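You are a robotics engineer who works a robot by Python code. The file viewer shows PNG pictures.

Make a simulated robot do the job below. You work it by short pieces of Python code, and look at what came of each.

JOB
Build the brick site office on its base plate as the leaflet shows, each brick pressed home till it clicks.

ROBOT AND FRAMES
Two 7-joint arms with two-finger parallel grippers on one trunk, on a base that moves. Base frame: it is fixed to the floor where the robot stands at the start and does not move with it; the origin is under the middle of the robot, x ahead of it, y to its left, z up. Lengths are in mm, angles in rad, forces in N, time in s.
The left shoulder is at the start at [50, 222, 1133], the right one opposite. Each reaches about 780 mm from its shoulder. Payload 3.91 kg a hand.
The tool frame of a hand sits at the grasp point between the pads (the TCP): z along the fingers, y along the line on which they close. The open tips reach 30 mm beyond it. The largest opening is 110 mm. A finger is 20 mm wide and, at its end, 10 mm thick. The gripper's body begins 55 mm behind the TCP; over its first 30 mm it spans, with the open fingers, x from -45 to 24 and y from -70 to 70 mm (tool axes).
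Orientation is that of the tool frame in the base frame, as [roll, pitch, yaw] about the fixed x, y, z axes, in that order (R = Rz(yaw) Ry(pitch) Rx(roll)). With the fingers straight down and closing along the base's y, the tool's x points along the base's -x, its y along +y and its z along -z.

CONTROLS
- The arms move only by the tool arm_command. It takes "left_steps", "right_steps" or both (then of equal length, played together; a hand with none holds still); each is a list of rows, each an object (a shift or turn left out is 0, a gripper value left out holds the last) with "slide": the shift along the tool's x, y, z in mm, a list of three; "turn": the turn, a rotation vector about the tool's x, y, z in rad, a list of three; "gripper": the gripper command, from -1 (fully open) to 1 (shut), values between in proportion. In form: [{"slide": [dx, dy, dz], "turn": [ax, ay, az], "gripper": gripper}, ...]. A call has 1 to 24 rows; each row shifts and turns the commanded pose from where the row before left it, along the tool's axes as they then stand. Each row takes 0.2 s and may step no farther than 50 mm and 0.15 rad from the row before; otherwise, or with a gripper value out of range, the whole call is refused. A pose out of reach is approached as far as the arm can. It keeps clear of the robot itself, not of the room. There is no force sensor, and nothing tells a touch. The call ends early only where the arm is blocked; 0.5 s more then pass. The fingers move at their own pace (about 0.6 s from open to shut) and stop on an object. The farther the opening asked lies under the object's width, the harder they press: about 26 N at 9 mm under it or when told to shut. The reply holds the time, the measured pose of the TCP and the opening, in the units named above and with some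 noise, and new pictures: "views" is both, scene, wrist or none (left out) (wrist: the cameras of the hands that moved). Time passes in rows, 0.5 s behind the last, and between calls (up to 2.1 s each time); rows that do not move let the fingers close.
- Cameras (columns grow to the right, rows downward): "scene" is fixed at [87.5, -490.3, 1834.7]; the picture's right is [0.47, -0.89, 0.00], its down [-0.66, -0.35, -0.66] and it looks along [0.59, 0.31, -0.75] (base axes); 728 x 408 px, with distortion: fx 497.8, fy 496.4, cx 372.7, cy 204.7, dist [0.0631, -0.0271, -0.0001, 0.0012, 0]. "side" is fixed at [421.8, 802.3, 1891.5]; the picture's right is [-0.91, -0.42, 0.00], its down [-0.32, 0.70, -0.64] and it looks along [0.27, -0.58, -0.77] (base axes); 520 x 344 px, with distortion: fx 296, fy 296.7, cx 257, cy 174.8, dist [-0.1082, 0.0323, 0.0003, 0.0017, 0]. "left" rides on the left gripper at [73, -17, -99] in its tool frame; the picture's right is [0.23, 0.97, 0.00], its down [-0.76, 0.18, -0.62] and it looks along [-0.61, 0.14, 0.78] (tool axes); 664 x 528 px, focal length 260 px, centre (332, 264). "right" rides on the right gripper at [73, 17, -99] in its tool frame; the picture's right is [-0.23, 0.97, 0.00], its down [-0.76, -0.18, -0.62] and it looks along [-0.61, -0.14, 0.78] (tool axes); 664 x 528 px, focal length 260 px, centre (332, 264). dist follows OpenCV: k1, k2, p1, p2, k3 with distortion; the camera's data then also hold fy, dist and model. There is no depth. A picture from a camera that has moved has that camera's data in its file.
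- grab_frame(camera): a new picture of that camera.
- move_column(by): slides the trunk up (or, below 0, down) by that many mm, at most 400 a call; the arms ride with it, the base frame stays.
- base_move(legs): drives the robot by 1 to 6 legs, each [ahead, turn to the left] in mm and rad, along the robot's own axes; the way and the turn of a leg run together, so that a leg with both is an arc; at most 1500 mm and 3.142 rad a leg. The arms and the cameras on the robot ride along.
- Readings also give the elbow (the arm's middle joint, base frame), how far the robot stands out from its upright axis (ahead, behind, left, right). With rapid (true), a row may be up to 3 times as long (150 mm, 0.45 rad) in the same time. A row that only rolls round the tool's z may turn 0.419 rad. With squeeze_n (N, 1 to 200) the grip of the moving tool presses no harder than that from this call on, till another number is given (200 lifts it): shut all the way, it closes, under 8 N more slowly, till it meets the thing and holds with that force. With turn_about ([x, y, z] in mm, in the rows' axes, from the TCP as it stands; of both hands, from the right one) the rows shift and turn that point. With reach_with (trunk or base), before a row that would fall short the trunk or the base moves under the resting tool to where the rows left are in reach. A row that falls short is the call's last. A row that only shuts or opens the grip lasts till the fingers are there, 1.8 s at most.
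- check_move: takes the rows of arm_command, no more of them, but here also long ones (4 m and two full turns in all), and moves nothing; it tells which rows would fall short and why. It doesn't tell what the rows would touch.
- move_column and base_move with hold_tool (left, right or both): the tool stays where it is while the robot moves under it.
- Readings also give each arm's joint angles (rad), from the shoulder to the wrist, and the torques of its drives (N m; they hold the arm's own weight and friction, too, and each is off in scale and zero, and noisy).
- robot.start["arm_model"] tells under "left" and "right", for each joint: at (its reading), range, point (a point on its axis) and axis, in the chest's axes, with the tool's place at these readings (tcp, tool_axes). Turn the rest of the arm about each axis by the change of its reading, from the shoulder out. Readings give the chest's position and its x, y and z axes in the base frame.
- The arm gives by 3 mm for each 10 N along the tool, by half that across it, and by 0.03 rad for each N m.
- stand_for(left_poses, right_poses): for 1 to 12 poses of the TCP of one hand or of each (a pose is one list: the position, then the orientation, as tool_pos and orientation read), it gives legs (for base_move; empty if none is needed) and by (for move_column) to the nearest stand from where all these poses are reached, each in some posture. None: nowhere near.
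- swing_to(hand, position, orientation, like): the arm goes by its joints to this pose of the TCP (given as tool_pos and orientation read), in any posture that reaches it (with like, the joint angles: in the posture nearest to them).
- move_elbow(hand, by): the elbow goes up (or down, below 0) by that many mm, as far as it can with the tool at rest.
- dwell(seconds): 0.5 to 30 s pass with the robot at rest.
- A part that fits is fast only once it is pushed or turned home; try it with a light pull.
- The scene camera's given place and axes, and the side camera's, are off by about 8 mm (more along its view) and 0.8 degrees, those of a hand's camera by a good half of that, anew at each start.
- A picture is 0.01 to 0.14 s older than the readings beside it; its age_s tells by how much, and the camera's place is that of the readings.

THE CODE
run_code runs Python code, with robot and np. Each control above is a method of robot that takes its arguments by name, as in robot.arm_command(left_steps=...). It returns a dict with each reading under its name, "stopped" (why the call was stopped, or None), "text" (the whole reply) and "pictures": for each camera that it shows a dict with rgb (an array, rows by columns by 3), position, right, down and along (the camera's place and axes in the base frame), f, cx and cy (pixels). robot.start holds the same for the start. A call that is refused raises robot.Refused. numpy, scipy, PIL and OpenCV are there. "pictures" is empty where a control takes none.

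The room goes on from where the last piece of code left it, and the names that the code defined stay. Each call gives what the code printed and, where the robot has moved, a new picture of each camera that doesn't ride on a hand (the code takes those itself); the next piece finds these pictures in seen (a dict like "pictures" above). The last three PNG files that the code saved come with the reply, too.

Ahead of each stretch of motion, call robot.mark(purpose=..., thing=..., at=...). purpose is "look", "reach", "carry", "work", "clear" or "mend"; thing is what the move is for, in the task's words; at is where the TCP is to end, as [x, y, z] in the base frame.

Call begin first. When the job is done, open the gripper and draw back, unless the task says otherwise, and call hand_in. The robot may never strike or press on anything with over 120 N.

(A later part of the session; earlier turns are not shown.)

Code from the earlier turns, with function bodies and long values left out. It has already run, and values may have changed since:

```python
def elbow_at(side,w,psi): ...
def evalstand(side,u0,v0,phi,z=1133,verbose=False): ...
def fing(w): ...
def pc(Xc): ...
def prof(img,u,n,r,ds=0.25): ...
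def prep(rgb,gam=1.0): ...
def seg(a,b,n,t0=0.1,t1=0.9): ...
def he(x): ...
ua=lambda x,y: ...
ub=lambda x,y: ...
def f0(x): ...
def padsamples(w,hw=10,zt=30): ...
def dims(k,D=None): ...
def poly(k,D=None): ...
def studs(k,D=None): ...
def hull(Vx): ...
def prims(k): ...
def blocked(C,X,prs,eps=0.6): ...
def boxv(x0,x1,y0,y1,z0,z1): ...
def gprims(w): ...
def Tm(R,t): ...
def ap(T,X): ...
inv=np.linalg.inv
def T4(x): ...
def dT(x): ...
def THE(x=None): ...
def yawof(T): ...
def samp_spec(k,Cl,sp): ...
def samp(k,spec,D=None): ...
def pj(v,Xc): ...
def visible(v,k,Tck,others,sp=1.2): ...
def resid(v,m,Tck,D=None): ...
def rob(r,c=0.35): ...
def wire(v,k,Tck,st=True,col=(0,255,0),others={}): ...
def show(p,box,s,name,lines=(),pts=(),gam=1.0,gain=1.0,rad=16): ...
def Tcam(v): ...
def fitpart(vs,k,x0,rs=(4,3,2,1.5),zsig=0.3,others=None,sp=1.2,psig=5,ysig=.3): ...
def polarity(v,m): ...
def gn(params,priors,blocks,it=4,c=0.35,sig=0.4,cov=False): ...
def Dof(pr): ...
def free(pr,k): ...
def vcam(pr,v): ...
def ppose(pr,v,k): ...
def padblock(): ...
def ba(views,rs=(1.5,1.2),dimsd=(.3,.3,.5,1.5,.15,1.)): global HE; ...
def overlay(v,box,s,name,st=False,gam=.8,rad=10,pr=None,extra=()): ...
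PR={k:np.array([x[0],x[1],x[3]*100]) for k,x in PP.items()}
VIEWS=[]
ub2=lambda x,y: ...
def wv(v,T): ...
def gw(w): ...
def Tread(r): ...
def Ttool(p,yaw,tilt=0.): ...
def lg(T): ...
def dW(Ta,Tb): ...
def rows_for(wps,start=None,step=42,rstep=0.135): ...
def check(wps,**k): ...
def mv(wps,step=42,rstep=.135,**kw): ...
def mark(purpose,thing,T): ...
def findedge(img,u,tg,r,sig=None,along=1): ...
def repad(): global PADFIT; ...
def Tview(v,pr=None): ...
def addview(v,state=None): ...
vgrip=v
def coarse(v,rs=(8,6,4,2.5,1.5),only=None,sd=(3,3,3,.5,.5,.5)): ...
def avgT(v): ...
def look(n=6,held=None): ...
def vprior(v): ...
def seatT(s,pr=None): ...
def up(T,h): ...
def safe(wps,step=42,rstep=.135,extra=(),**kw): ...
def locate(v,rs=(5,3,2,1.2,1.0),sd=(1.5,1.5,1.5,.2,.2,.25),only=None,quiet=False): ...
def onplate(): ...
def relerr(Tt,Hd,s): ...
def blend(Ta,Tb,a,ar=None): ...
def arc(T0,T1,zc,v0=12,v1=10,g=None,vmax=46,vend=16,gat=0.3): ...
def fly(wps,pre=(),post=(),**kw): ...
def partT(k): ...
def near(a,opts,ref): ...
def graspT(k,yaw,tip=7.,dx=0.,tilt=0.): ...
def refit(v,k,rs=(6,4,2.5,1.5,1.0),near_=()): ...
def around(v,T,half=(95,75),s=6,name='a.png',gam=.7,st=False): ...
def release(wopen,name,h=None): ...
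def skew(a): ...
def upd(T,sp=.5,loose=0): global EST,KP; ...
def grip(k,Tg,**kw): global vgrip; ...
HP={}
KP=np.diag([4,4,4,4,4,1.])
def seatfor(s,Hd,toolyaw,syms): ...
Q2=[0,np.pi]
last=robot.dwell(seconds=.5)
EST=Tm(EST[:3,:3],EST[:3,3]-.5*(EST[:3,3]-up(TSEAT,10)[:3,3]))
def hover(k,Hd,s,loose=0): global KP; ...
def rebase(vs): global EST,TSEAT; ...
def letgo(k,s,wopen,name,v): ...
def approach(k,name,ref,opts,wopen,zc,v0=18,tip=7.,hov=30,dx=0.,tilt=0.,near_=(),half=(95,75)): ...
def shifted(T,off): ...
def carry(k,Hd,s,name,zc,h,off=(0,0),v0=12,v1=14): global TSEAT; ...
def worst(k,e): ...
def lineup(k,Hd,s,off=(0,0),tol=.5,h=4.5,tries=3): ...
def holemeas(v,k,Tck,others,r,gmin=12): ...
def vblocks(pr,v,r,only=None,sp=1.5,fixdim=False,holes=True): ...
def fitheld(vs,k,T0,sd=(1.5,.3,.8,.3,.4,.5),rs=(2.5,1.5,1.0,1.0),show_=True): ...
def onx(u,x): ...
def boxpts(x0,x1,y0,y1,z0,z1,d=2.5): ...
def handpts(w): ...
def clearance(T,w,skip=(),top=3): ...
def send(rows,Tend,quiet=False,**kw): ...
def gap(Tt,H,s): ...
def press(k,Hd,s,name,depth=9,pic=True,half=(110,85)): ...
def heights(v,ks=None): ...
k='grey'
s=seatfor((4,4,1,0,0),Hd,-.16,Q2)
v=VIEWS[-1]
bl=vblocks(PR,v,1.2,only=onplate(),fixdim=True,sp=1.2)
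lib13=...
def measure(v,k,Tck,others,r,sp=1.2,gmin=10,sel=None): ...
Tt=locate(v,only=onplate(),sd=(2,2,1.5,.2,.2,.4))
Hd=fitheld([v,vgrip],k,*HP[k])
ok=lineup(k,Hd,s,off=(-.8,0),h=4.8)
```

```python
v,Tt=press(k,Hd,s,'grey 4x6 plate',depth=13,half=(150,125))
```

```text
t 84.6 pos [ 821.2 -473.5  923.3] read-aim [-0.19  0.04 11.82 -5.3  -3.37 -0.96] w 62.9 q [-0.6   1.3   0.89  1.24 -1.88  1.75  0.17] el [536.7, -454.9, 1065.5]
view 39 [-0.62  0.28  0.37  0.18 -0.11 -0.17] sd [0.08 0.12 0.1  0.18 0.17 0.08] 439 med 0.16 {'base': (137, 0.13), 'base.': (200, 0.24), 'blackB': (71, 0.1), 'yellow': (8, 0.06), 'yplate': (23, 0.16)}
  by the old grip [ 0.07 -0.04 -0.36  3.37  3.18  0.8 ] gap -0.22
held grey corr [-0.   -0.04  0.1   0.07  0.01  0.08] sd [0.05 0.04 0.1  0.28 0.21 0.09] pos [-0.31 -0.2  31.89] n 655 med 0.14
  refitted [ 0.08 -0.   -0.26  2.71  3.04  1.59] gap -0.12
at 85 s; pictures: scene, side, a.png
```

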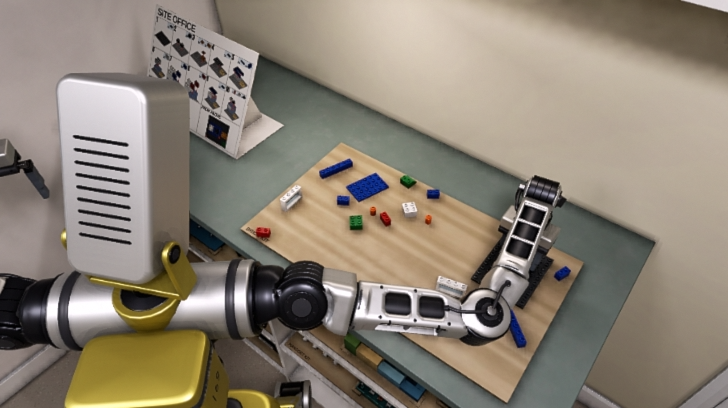

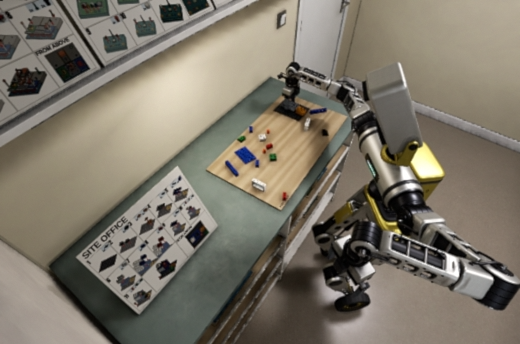

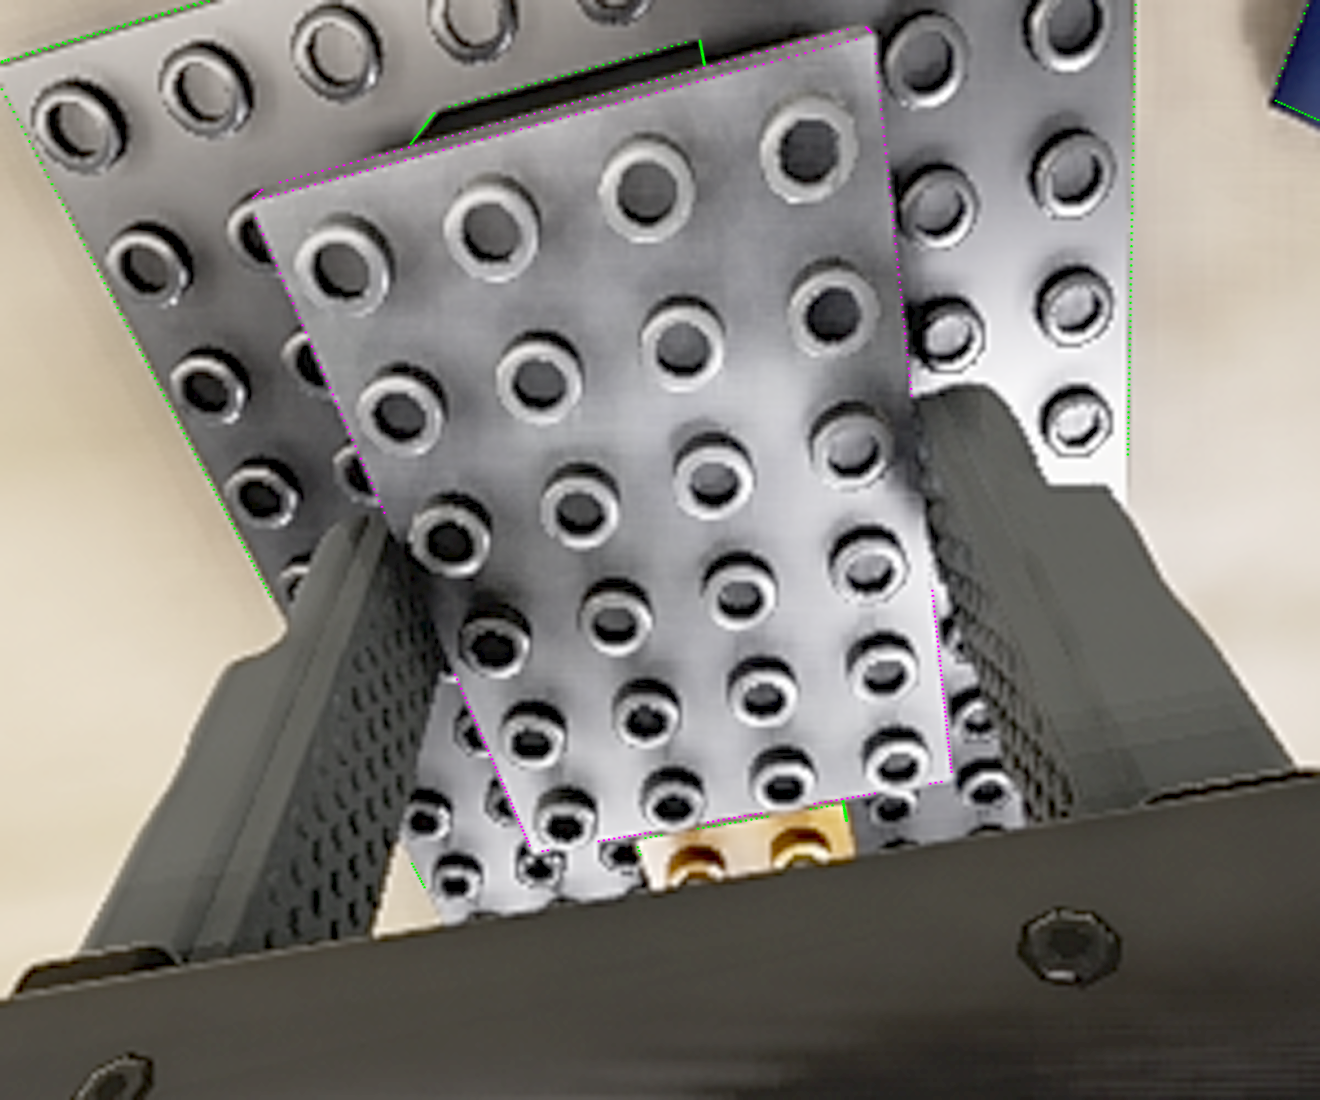

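```python
refit(dict(v),'blue2c',near_=[]) if False else None
letgo(k,s,74,'grey 4x6 plate',v)
k='blue6b'; clearance(graspT(k,near(PR[k][2]/100,Q2,.6),7),32,skip=[k])
Tg=approach(k,'blue 1x6 brick',.6,Q2,32,958,v0=14,tip=7,hov=30,half=(130,105))
```

```text
plate [ 805.77 -470.88  297.56] shift [ 0.45 -0.31 -0.01 -3.15]
[('fingers', [(26.0, 'base'), (60.6, 'yellow'), (70.2, 'yplate')]), ('body', [(76.0, 'winB'), (77.3, 'yellow'), (79.3, 'yplate')]), ('camera', [(83.0, 'grey'), (83.0, 'yplate'), (89.4, 'yellow')])]
yaw 0.6773859759774155
t 88.1 pos [ 666.1 -511.4  934.1] read-aim [-1.19  1.61  0.21 -0.75 -3.19  7.61] w 32.4 q [-0.96  0.82  1.46  1.74 -1.94  1.96 -0.76] el [398.2, -472.3, 1017.9]
refit blue6b [ 666.42 -513.22 -245.81] moved [-0.87 -0.2   0.61] view [ 0.03  0.02 -0.18  0.01  0.01  0.  ] {'blue6b': (177, 0.17), 'blue6b.': (71, 0.36)}
at 88 s; pictures: scene, side, c.png
```

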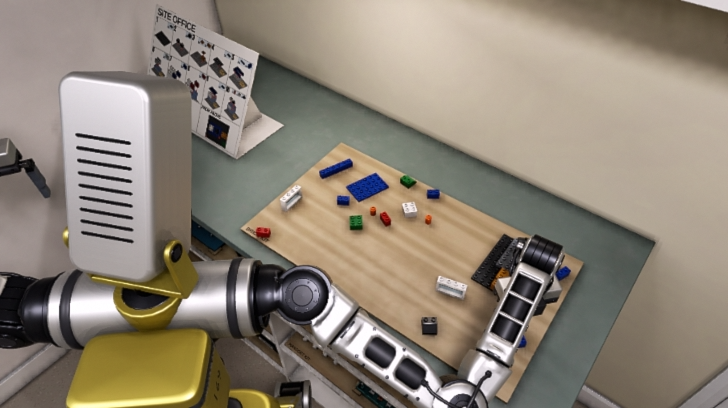

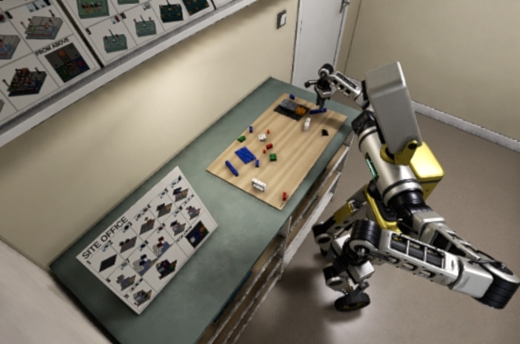

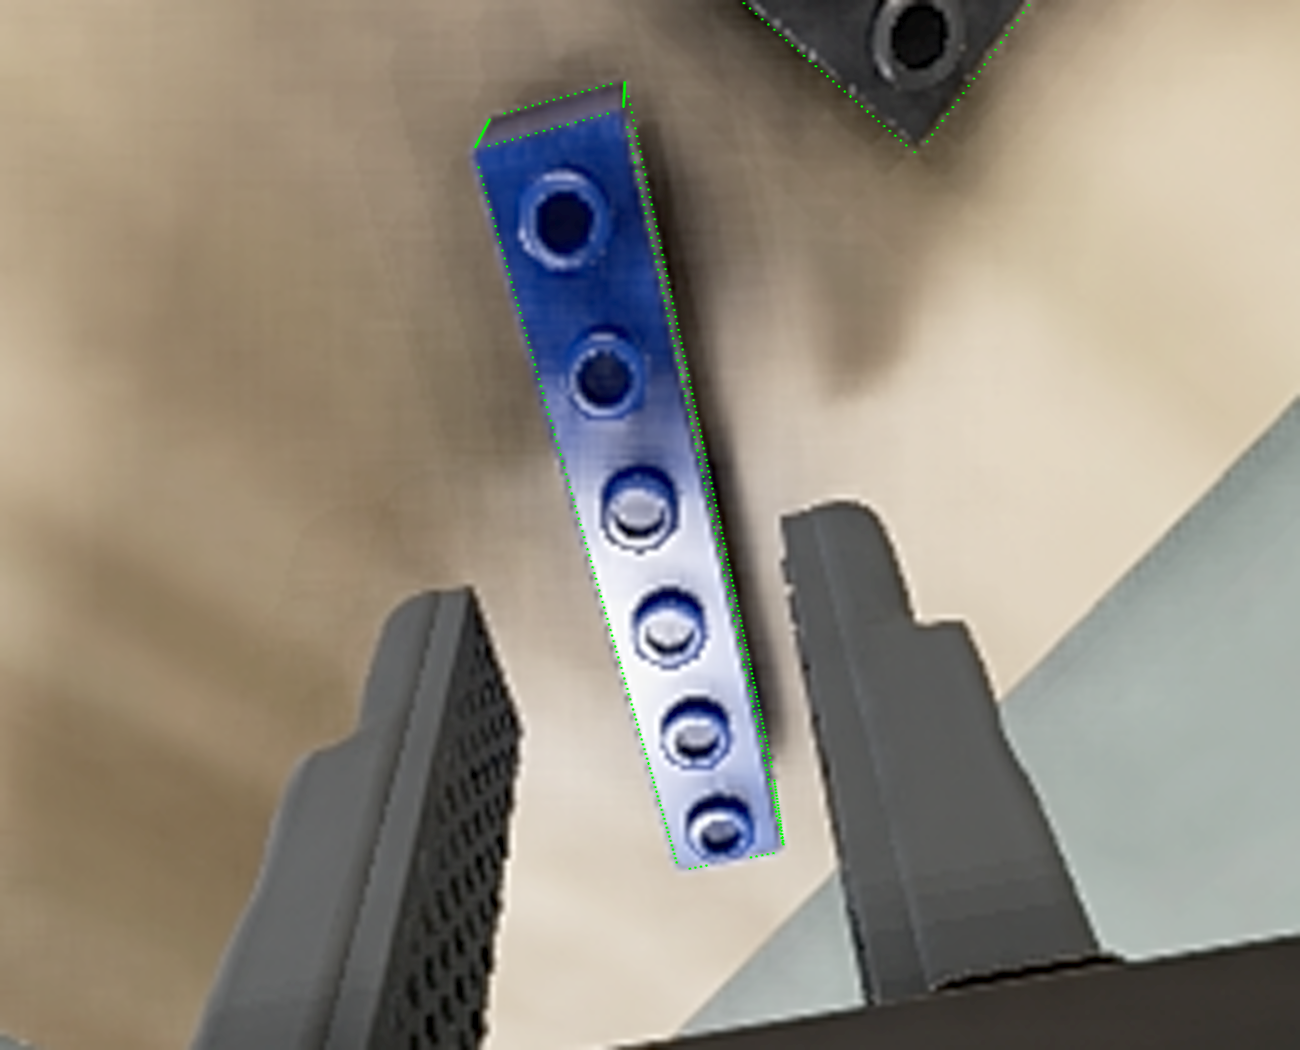

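```python
Hd=grip(k,Tg)
s=seatfor((4,5.5,1,1,0),Hd,-.16,Q2)
Hd=carry(k,Hd,s,'blue 1x6 brick',966,11,v0=28,v1=6)
```

```text
t 89.6 pos [ 665.8 -512.6  904. ] read-aim [-0.62  0.62  0.11  0.02 -2.56 -3.54] w 15.0 q [-0.95  0.79  1.38  1.73 -1.97  1.88 -0.78] el [390.9, -471.3, 1008.1]
held blue6b corr [ 0.25 -0.1   0.25 -0.03  0.01 -0.15] sd [0.11 0.08 0.28 0.19 0.19 0.18] pos [-0.25 -0.3  36.69] n 283 med 0.35
t 91.7 pos [ 818.  -495.7  947. ] read-aim [ 0.3   1.81  0.43  0.05 -3.94 -2.51] w 15.0 q [-0.79  1.33  1.09  1.19 -1.84  1.76  0.11] el [533.5, -460.2, 1083.9]
view 42 [-0.03  0.6   0.35  0.07 -0.22 -0.09] sd [0.1  0.1  0.11 0.12 0.14 0.08] 664 med 0.18 {'base': (200, 0.12), 'base.': (248, 0.24), 'blackB': (67, 0.07), 'grey': (65, 0.1), 'grey.': (84, 0.29)}
  measured [-0.3  -0.46 10.38 -3.06  1.79 -2.15]  filtered [-0.21 -0.32 10.46 -0.19  0.08 -1.33]
held blue6b corr [ 0.23  0.    0.27 -0.06  0.05  0.11] sd [0.08 0.06 0.23 0.18 0.18 0.14] pos [-0.23 -0.2  36.67] n 567 med 0.31
at 92 s; pictures: scene, side, b.png
```

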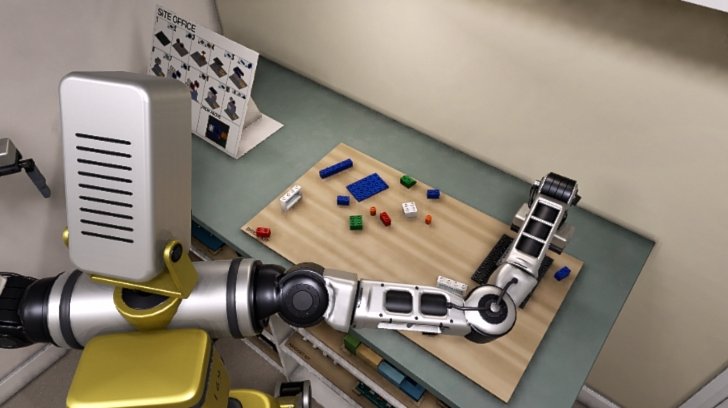

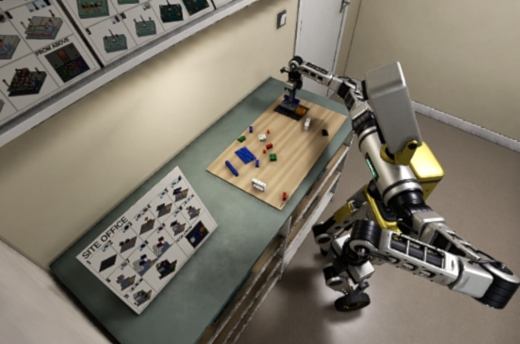

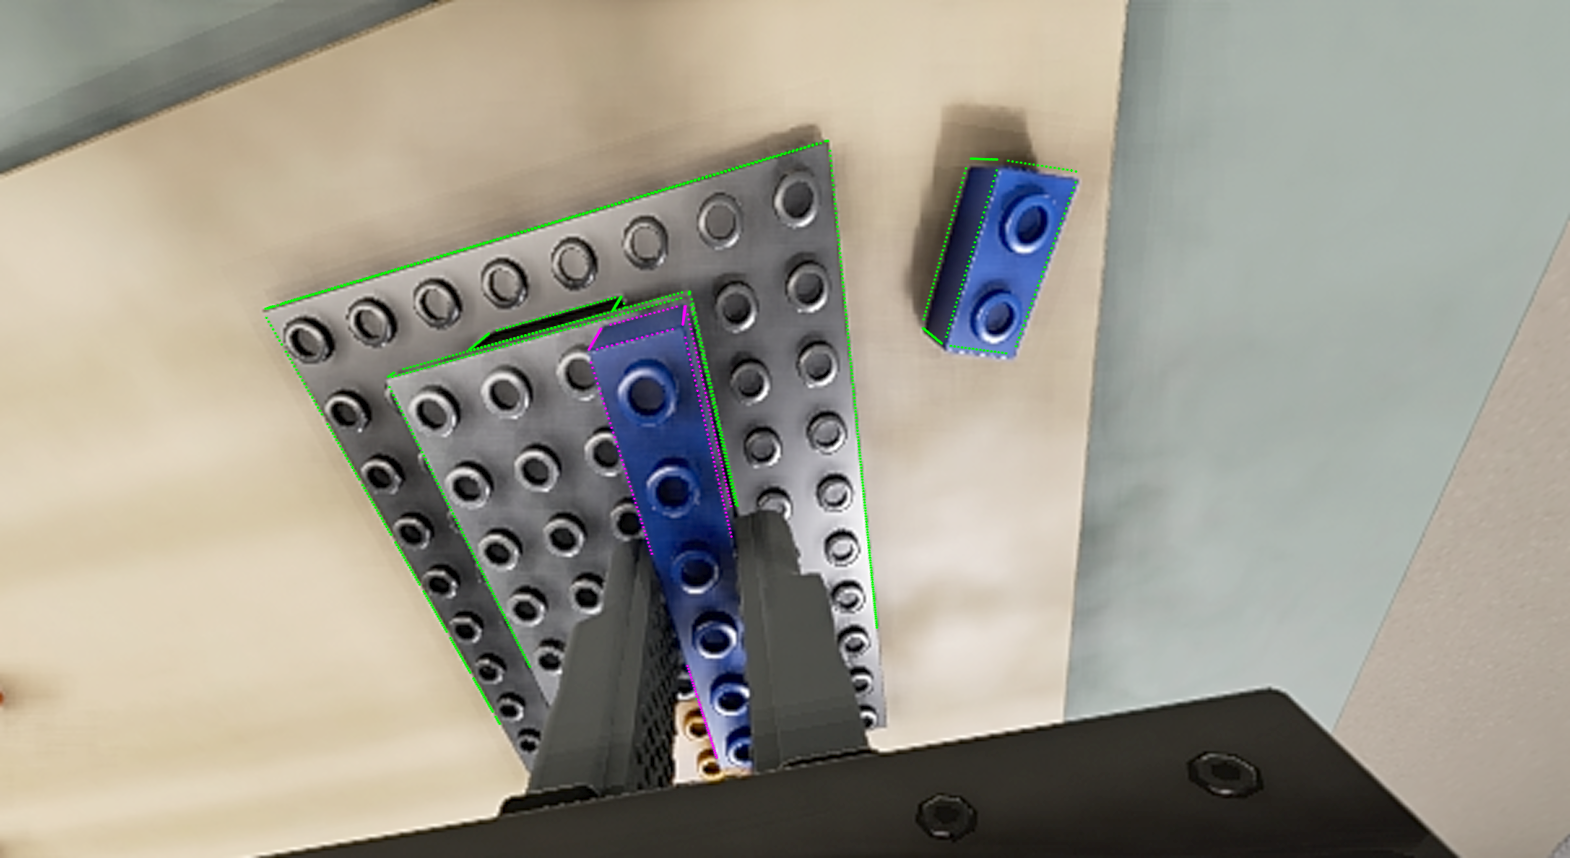

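```python
ok=lineup(k,Hd,s,h=4.4); print(ok)
if ok: v,Tt=press(k,Hd,s,'blue 1x6 brick',depth=9.5,half=(130,125)); heights(v)
```

```text
t 92.3 pos [ 816.7 -496.8  939.6] read-aim [-1.02  0.6  -0.35  0.33 -4.34  1.05] w 15.0 q [-0.8   1.32  1.08  1.19 -1.83  1.75  0.11] el [535.3, -459.6, 1080.6]
view 43 [-0.52  0.91 -0.8   0.06 -0.17 -0.08] sd [0.09 0.09 0.11 0.11 0.14 0.08] 663 med 0.17 {'base': (194, 0.11), 'base.': (246, 0.25), 'blackB': (70, 0.07), 'grey': (69, 0.09), 'grey.': (84, 0.24)}
  measured [ 0.62  0.39  4.84 -3.26  2.19  2.91]  filtered [ 0.54  0.38  4.74 -0.19  0.14  1.12]
t 92.6 pos [ 816.7 -496.8  939.7] read-aim [-1.02  0.6  -0.05  0.33 -4.34  1.05] w 15.0 q [-0.8   1.32  1.08  1.19 -1.83  1.75  0.11] el [535.3, -459.6, 1080.6]
view 44 [-0.53  0.63 -0.54  0.02 -0.17 -0.14] sd [0.09 0.09 0.11 0.12 0.14 0.08] 668 med 0.17 {'base': (195, 0.12), 'base.': (248, 0.26), 'blackB': (72, 0.06), 'grey': (69, 0.08), 'grey.': (84, 0.31)}
  measured [ 0.63  0.12  4.67 -2.87  2.23  3.6 ]  filtered [ 0.54  0.16  4.56 -0.16  0.13  1.01]
t 93.2 pos [ 818.3 -497.6  938.1] read-aim [ 0.58 -0.2  -1.65  0.33 -4.34  1.05] w 15.0 q [-0.8   1.32  1.08  1.19 -1.83  1.74  0.11] el [535.3, -459.6, 1080.6]
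view 45 [-1.49  0.1  -0.73  0.11 -0.18 -0.33] sd [0.09 0.09 0.1  0.12 0.14 0.08] 656 med 0.16 {'base': (192, 0.11), 'base.': (247, 0.25), 'blackB': (65, 0.05), 'grey': (68, 0.07), 'grey.': (84, 0.3)}
  measured [ 0.04  0.02  3.76 -2.5   1.85  4.88]  filtered [ 0.08  0.08  3.86 -0.14  0.1   1.09]
True
t 94.7 pos [ 817.5 -496.5  934.6] read-aim [-0.22  0.9   8.55  2.32 -5.69  0.06] w 15.1 q [-0.79  1.33  1.05  1.17 -1.82  1.72  0.1 ] el [535.3, -462.9, 1083.9]
view 46 [-0.63  0.47 -0.62  0.   -0.21 -0.27] sd [0.09 0.09 0.1  0.12 0.15 0.08] 674 med 0.15 {'base': (184, 0.09), 'base.': (247, 0.25), 'blackB': (69, 0.05), 'grey': (67, 0.05), 'grey.': (107, 0.25)}
  by the old grip [-0.02  0.09 -0.28 -2.14  3.03  4.48] gap -0.35
held blue6b corr [-0.18  0.23  0.55  0.23 -0.   -0.09] sd [0.11 0.1  0.32 0.39 0.38 0.16] pos [-0.05  0.03 36.12] n 289 med 0.22
  refitted [-0.2   0.32  0.27  0.13  3.02  3.54] gap -0.19
    blackB dz -0.19 +- 0.62 tilt [1.  0.1] n 101
    grey dz 0.01 +- 0.16 tilt [-1.9  0.5] n 206
at 95 s; pictures: scene, side, a.png
```

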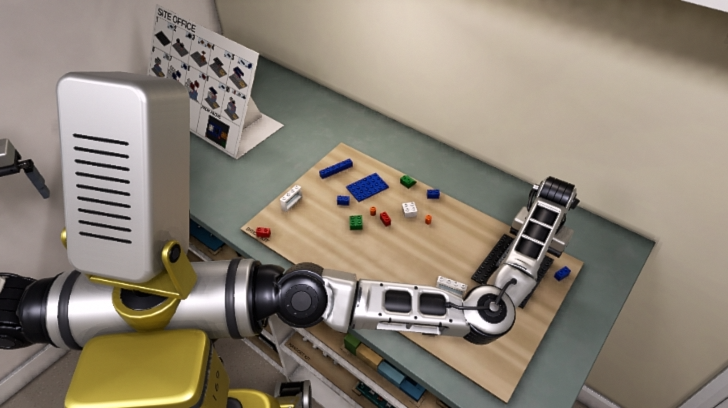

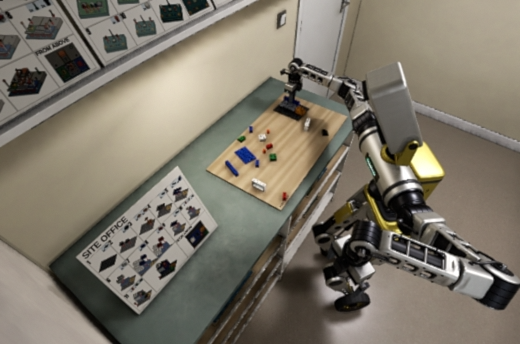

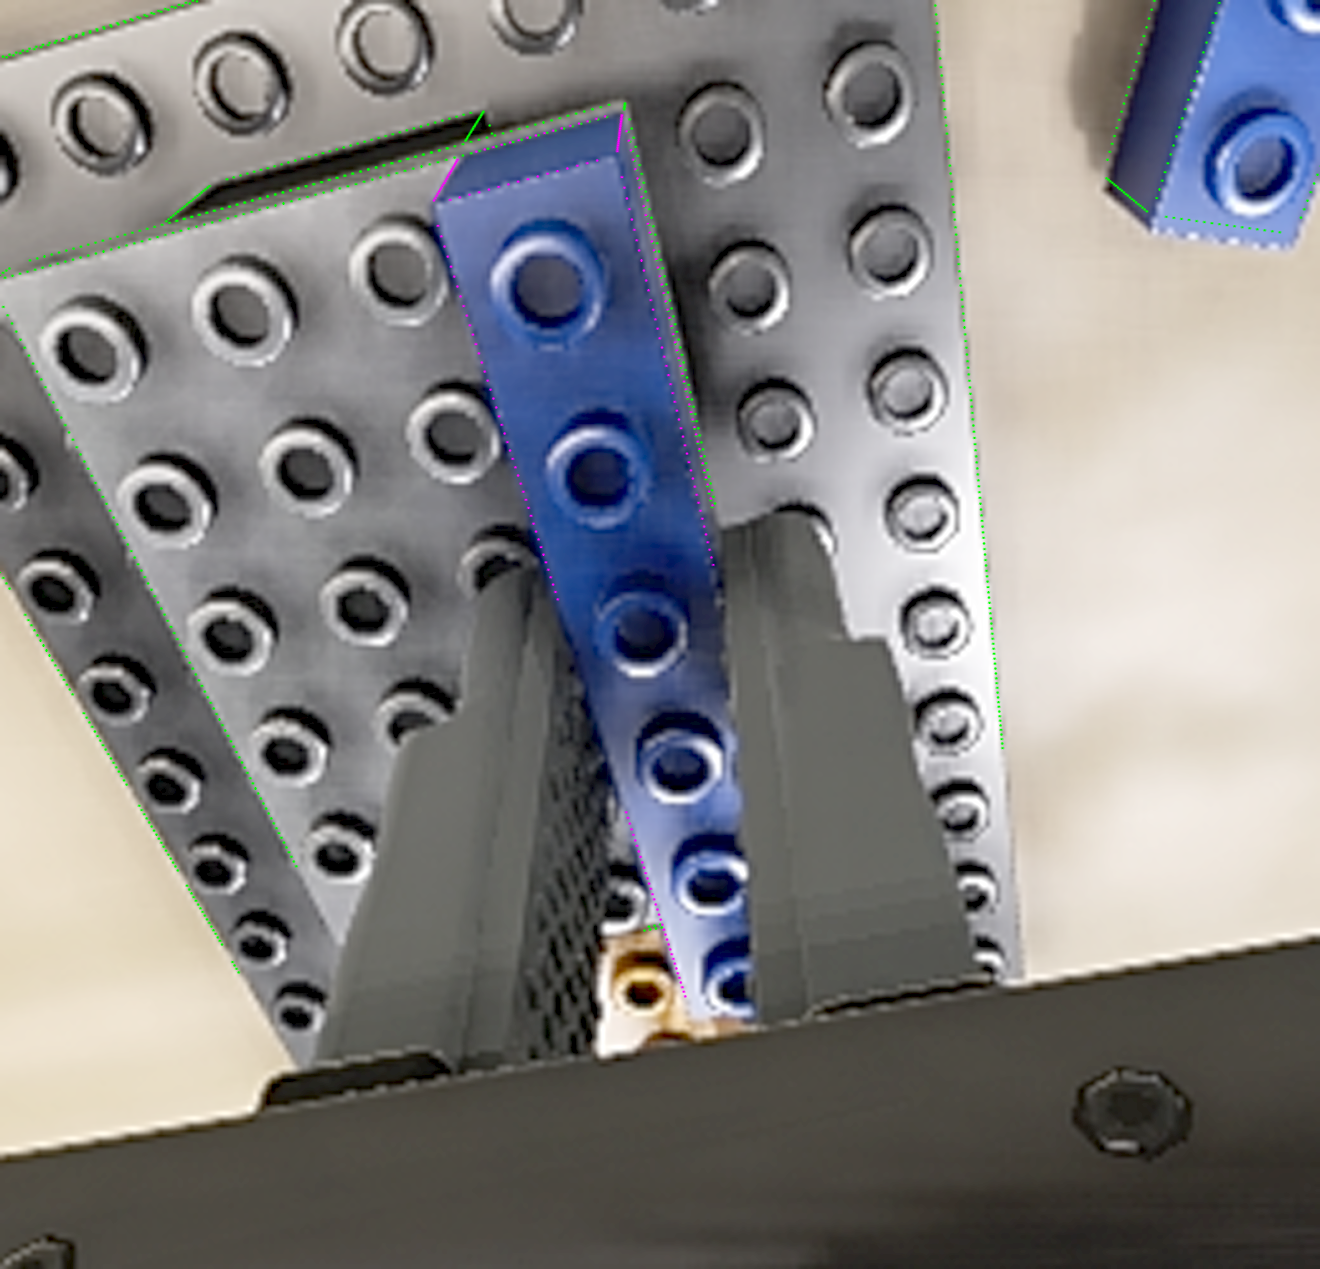

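```python
letgo(k,s,26,'blue 1x6 brick',v)
k='blue2c'; PR[k][0]-=1.5; clearance(graspT(k,near(PR[k][2]/100,Q2,-.5),7),30,skip=[k])
Tg=approach(k,'blue 1x2 brick',-.5,Q2,30,962,v0=19,tip=7,hov=30)
```

```text
plate [ 806.92 -470.75  297.35] shift [ 1.1   0.11 -0.67 -3.04]
[('fingers', [(4.1, 'base'), (26.5, 'blue6b'), (30.5, 'grey')]), ('body', [(36.8, 'blue6b'), (56.0, 'grey'), (62.4, 'blackB')]), ('camera', [(102.1, 'blue6b'), (115.1, 'grey'), (117.1, 'base')])]
yaw -0.5160682206295764
t 97.4 pos [ 840.9 -572.8  935.7] read-aim [ 0.38 -0.2   1.81 -1.01 -0.58 -2.93] w 29.8 q [-0.91  1.6   0.81  0.56 -1.48  1.53  0.08] el [587.2, -431.5, 1131.6]
refit blue2c [ 842.02 -571.24  -51.83] moved [ 1.5   1.36 -0.22] view [-0.03  0.08  0.18 -0.   -0.01 -0.  ] {'blue2c': (117, 0.11), 'blue2c.': (24, 0.29)}
at 97 s; pictures: scene, side, c.png
```

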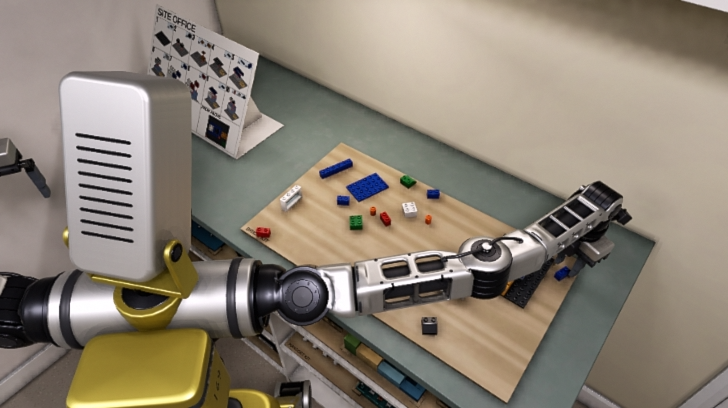

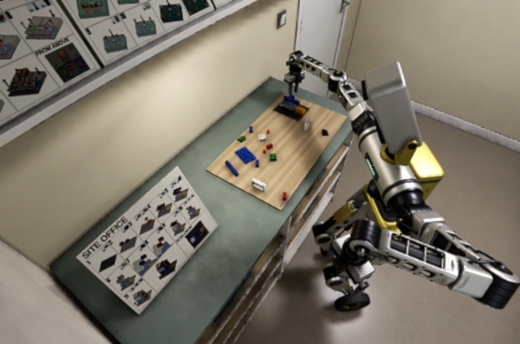

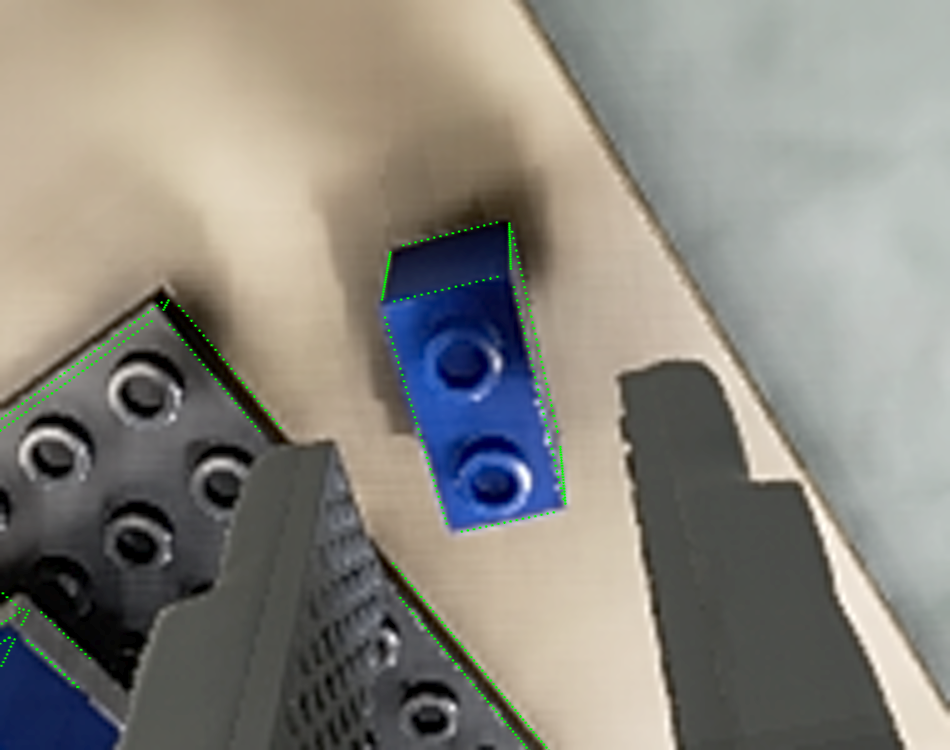

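```python
Hd=grip(k,Tg)
s=seatfor((1.5,4,1,1,np.pi/2),Hd,-1.73,Q2)
Hd=carry(k,Hd,s,'blue 1x2 brick',975,28,off=(0,-1.5),v0=45,v1=3)
```

```text
t 98.8 pos [ 841.6 -570.1  904.1] read-aim [-0.42  1.14  0.21 -0.97 -2.9  -0.71] w 14.4 q [-1.05  1.62  0.72  0.55 -1.27  1.42  0.07] el [592.2, -428.0, 1128.1]
held blue2c corr [-0.28  0.15  0.25  0.   -0.01  0.05] sd [0.26 0.12 0.46 0.2  0.2  0.29] pos [-0.28 -0.35 36.68] n 106 med 0.13
t 101.5 pos [ 861.6 -478.7  963.4] read-aim [-0.41  0.06 -0.16  6.5  -1.76 -4.63] w 14.5 q [-0.66  1.54  0.81  0.98 -1.67  1.68  1.68] el [577.2, -440.6, 1125.7]
view 49 [-0.27  2.52  0.97 -0.04 -0.05  0.06] sd [0.05 0.07 0.09 0.08 0.06 0.04] 1619 med 0.16 {'base': (358, 0.09), 'base.': (338, 0.26), 'yellow': (89, 0.28), 'yellow.': (24, 0.26), 'yplate': (100, 0.14), 'yplate.': (36, 0.2), 'grey': (238, 0.14), 'grey.': (84, 0.2), 'blue6b': (280, 0.19), 'blue6b.': (72, 0.2)}
  measured [ 2.35 -1.64 27.23 -8.59  1.18 -4.53]  filtered [ 2.16 -1.36 27.35 -0.44  0.08 -2.78]
held blue2c corr [-0.3   0.11  0.29  0.01 -0.02  0.05] sd [0.2  0.09 0.37 0.19 0.19 0.28] pos [-0.3  -0.31 36.64] n 221 med 0.16
at 101 s; pictures: scene, side, b.png
```

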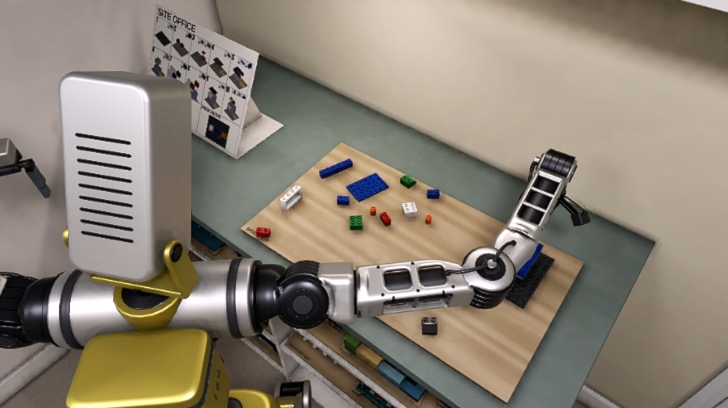

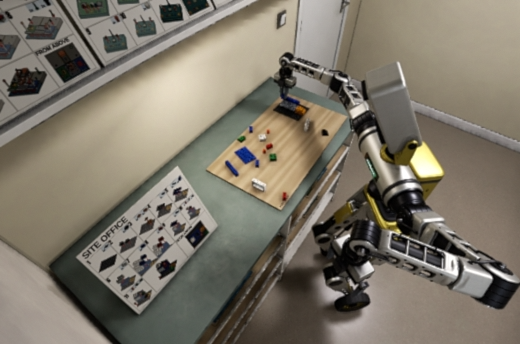

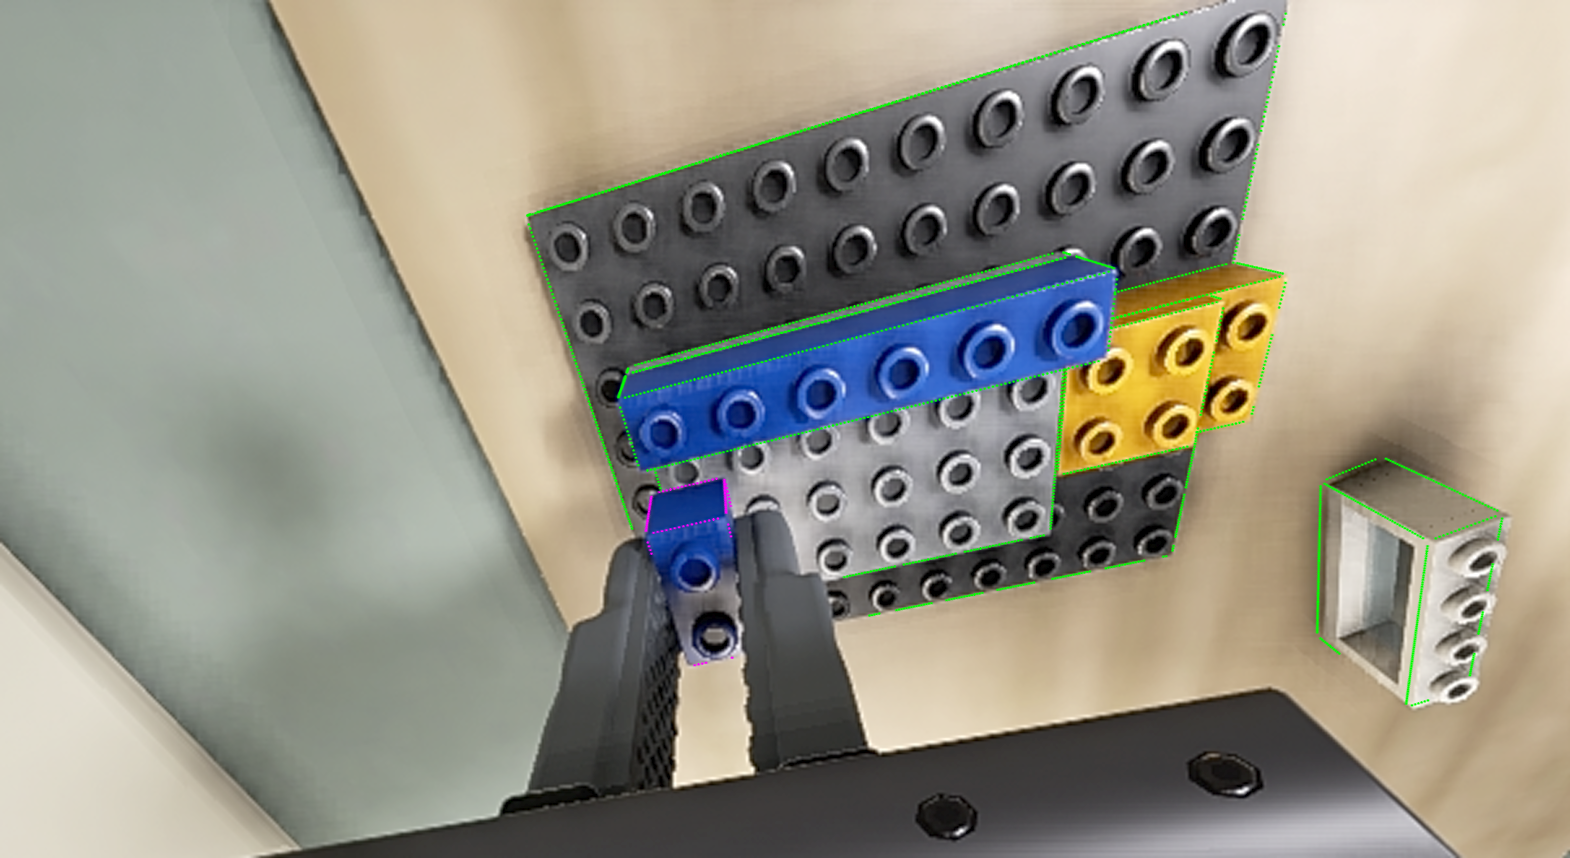

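```python
heights(VIEWS[-1])
ok=lineup(k,Hd,s,off=(0,-.9),h=4.4,tol=.7); print(ok)
if ok: v,Tt=press(k,Hd,s,'blue 1x2 brick',depth=7)
```

```text
yellow dz 0.14 +- 0.16 tilt [ 0.7 -0.4] n 158
    yplate dz -0.07 +- 0.13 tilt [ 3.2 -0.5] n 188
    grey dz -0.13 +- 0.15 tilt [-3.7 -1.4] n 442
    blue6b dz -0.14 +- 0.16 tilt [-2.9  2. ] n 492
t 102.5 pos [ 863.  -478.   940.7] read-aim [ 1.05  1.38  0.78  0.67  0.39 -1.62] w 14.5 q [-0.7   1.54  0.74  0.97 -1.61  1.6   1.67] el [574.9, -439.5, 1120.8]
view 50 [-0.85  1.27 -0.18 -0.   -0.14 -0.12] sd [0.04 0.05 0.08 0.07 0.06 0.04] 1441 med 0.18 {'base': (229, 0.09), 'base.': (326, 0.25), 'yellow': (78, 0.29), 'yellow.': (24, 0.22), 'yplate': (89, 0.14), 'yplate.': (36, 0.12), 'grey': (224, 0.14), 'grey.': (84, 0.18), 'blue6b': (279, 0.22), 'blue6b.': (72, 0.21)}
  measured [ 0.4  -1.46  5.43 -2.68 -0.47  0.24]  filtered [ 0.3  -1.27  5.2  -0.17 -0.03  0.09]
t 103.1 pos [ 864.7 -480.8  939.4] read-aim [ 2.91 -0.53 -0.32 -1.31  0.73 -1.62] w 14.5 q [-0.7   1.55  0.73  0.96 -1.6   1.59  1.67] el [578.5, -438.6, 1126.9]
view 51 [ 0.06  2.01  0.2   0.   -0.12 -0.04] sd [0.04 0.05 0.09 0.07 0.07 0.04] 1384 med 0.18 {'base': (150, 0.12), 'base.': (355, 0.25), 'yellow': (77, 0.3), 'yellow.': (24, 0.15), 'yplate': (86, 0.13), 'yplate.': (36, 0.18), 'grey': (220, 0.12), 'grey.': (84, 0.2), 'blue6b': (280, 0.21), 'blue6b.': (72, 0.19)}
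  measured [-0.42  0.45  4.05 -2.13 -0.51 -0.22]  filtered [-0.34  0.4   4.09 -0.1  -0.02 -0.06]
True
t 104.3 pos [ 864.5 -481.2  935.8] read-aim [ 2.71 -0.93  7.28 -1.51 -0.44 -1.62] w 14.5 q [-0.71  1.56  0.71  0.95 -1.58  1.56  1.66] el [580.0, -437.8, 1125.4]
view 52 [-0.11  2.85 -0.38  0.11 -0.1  -0.03] sd [0.04 0.05 0.09 0.07 0.07 0.04] 1364 med 0.18 {'base': (146, 0.12), 'base.': (340, 0.24), 'yellow': (75, 0.23), 'yellow.': (24, 0.24), 'yplate': (85, 0.15), 'yplate.': (36, 0.17), 'grey': (223, 0.12), 'grey.': (84, 0.17), 'blue6b': (279, 0.2), 'blue6b.': (72, 0.18)}
  by the old grip [-0.06  0.01  0.17 -1.46  2.46 -0.25] gap 0.18
held blue2c corr [-0.08 -0.02 -0.05 -0.   -0.06 -0.01] sd [0.25 0.15 0.48 0.47 0.46 0.29] pos [-0.38 -0.29 36.68] n 52 med 0.13
  refitted [-0.04 -0.07  0.12 -0.83  2.46 -0.34] gap 0.25
at 104 s; pictures: scene, side, a.png
```

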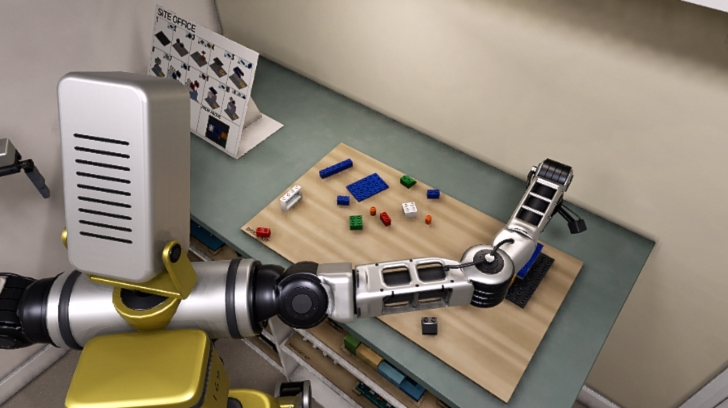

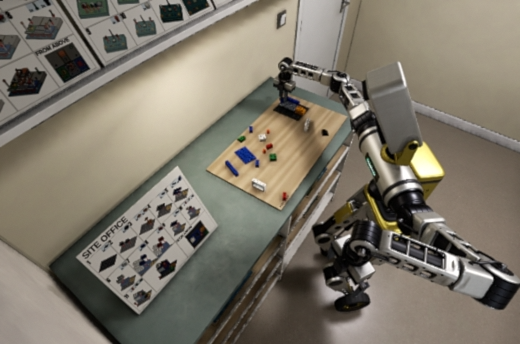

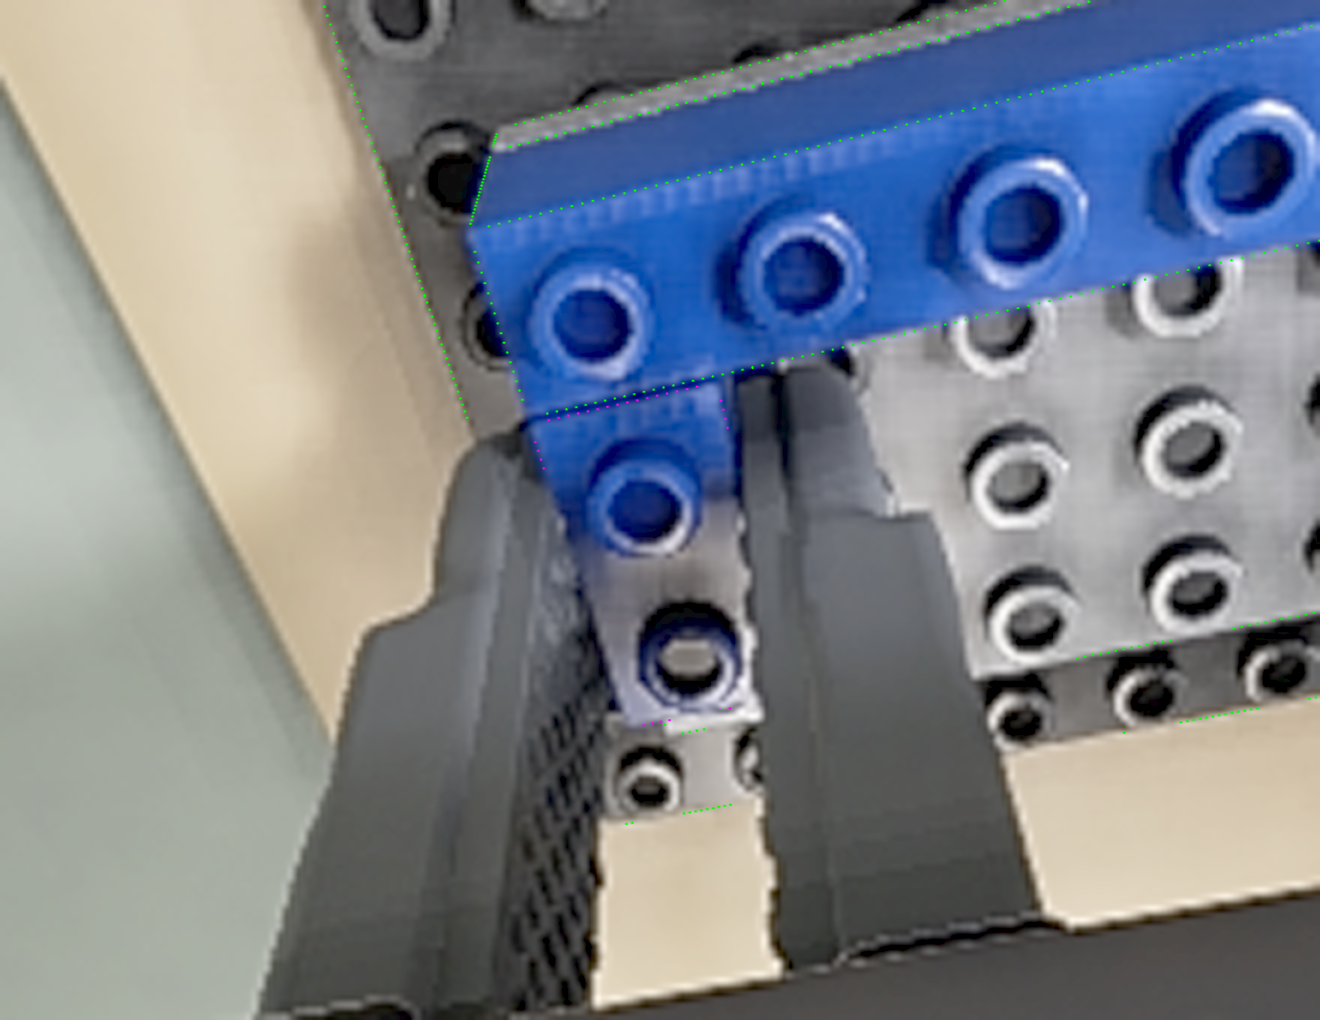

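```python
letgo(k,s,25,'blue 1x2 brick',v)
k='blue6a'; yaw=near(PR[k][2]/100,Q2,-.5); Tg=graspT(k,yaw,7); clearance(Tg,32,skip=[k])
wps=arc(EST,up(Tg,30),968,v0=20,v1=4,g=gw(32))
print(len(wps),robot.check_move(right_steps=rows_for(wps+[(Tg,None)],step=49.5,rstep=.149))['text'])
print(last['text'])
```

```text
plate [ 809.31 -471.17  297.32] shift [ 2.39 -0.43 -0.09 -0.39]
[('fingers', [(40.1, 'blueplate'), (76.5, 'blue2b'), (111.3, 'winA')]), ('body', [(74.2, 'blue2b'), (81.6, 'blueplate'), (91.1, 'winA')]), ('camera', [(111.2, 'blueplate'), (132.9, 'gslope'), (140.7, 'blue2b')])]
15 right hand would fall short: row 13, 14, 15, 16 (row 13: joint 1, 2 at its end (1 is at the shoulder); short by 23.0 mm and 0.052 rad; another posture of the arm reaches the last pose; with reach_with the robot looks for a place from which the rows are in reach)
clock: 105.4
left_tool_pos: [338.2, 431.5, 1128.8]
left_orientation: [3.138, 0.006, -2.281]
left_width: 109.8
left_joint angles: [0.07, 2.093, 0.297, 2.007, 2.192, -1.649, 0.834]
left_joint torques: [5.64, 6.25, 7.07, -4.27, 0.03, 0.0, -0.02]
left_elbow: [51.7, 408.3, 1283.5]
right_tool_pos: [865.1, -480.2, 934.2]
right_orientation: [3.141, 0.0, -1.741]
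right_width: 24.7
right_joint angles: [-0.703, 1.55, 0.719, 0.963, -1.592, 1.574, 1.669]
right_joint torques: [4.73, 10.43, 4.34, -0.37, 0.15, 0.05, -0.06]
right_elbow: [578.6, -439.1, 1122.0]
right joints allow a turn about the tool's z of: [1.222, -4.538]
trunk travel left (down, up): [-371.0, 111.0]
robot x, y, heading: [251.5, -29.8, 0.549]
stands out: [362.0, 293.0, 551.0, 770.0]
chest position: [250.0, -30.8, 1129.4]
chest axes: [[0.8528, 0.5223, 0.0], [-0.5223, 0.8528, -0.0001], [-0.0001, 0.0001, 1.0]]
at 105 s; pictures: scene, side
```

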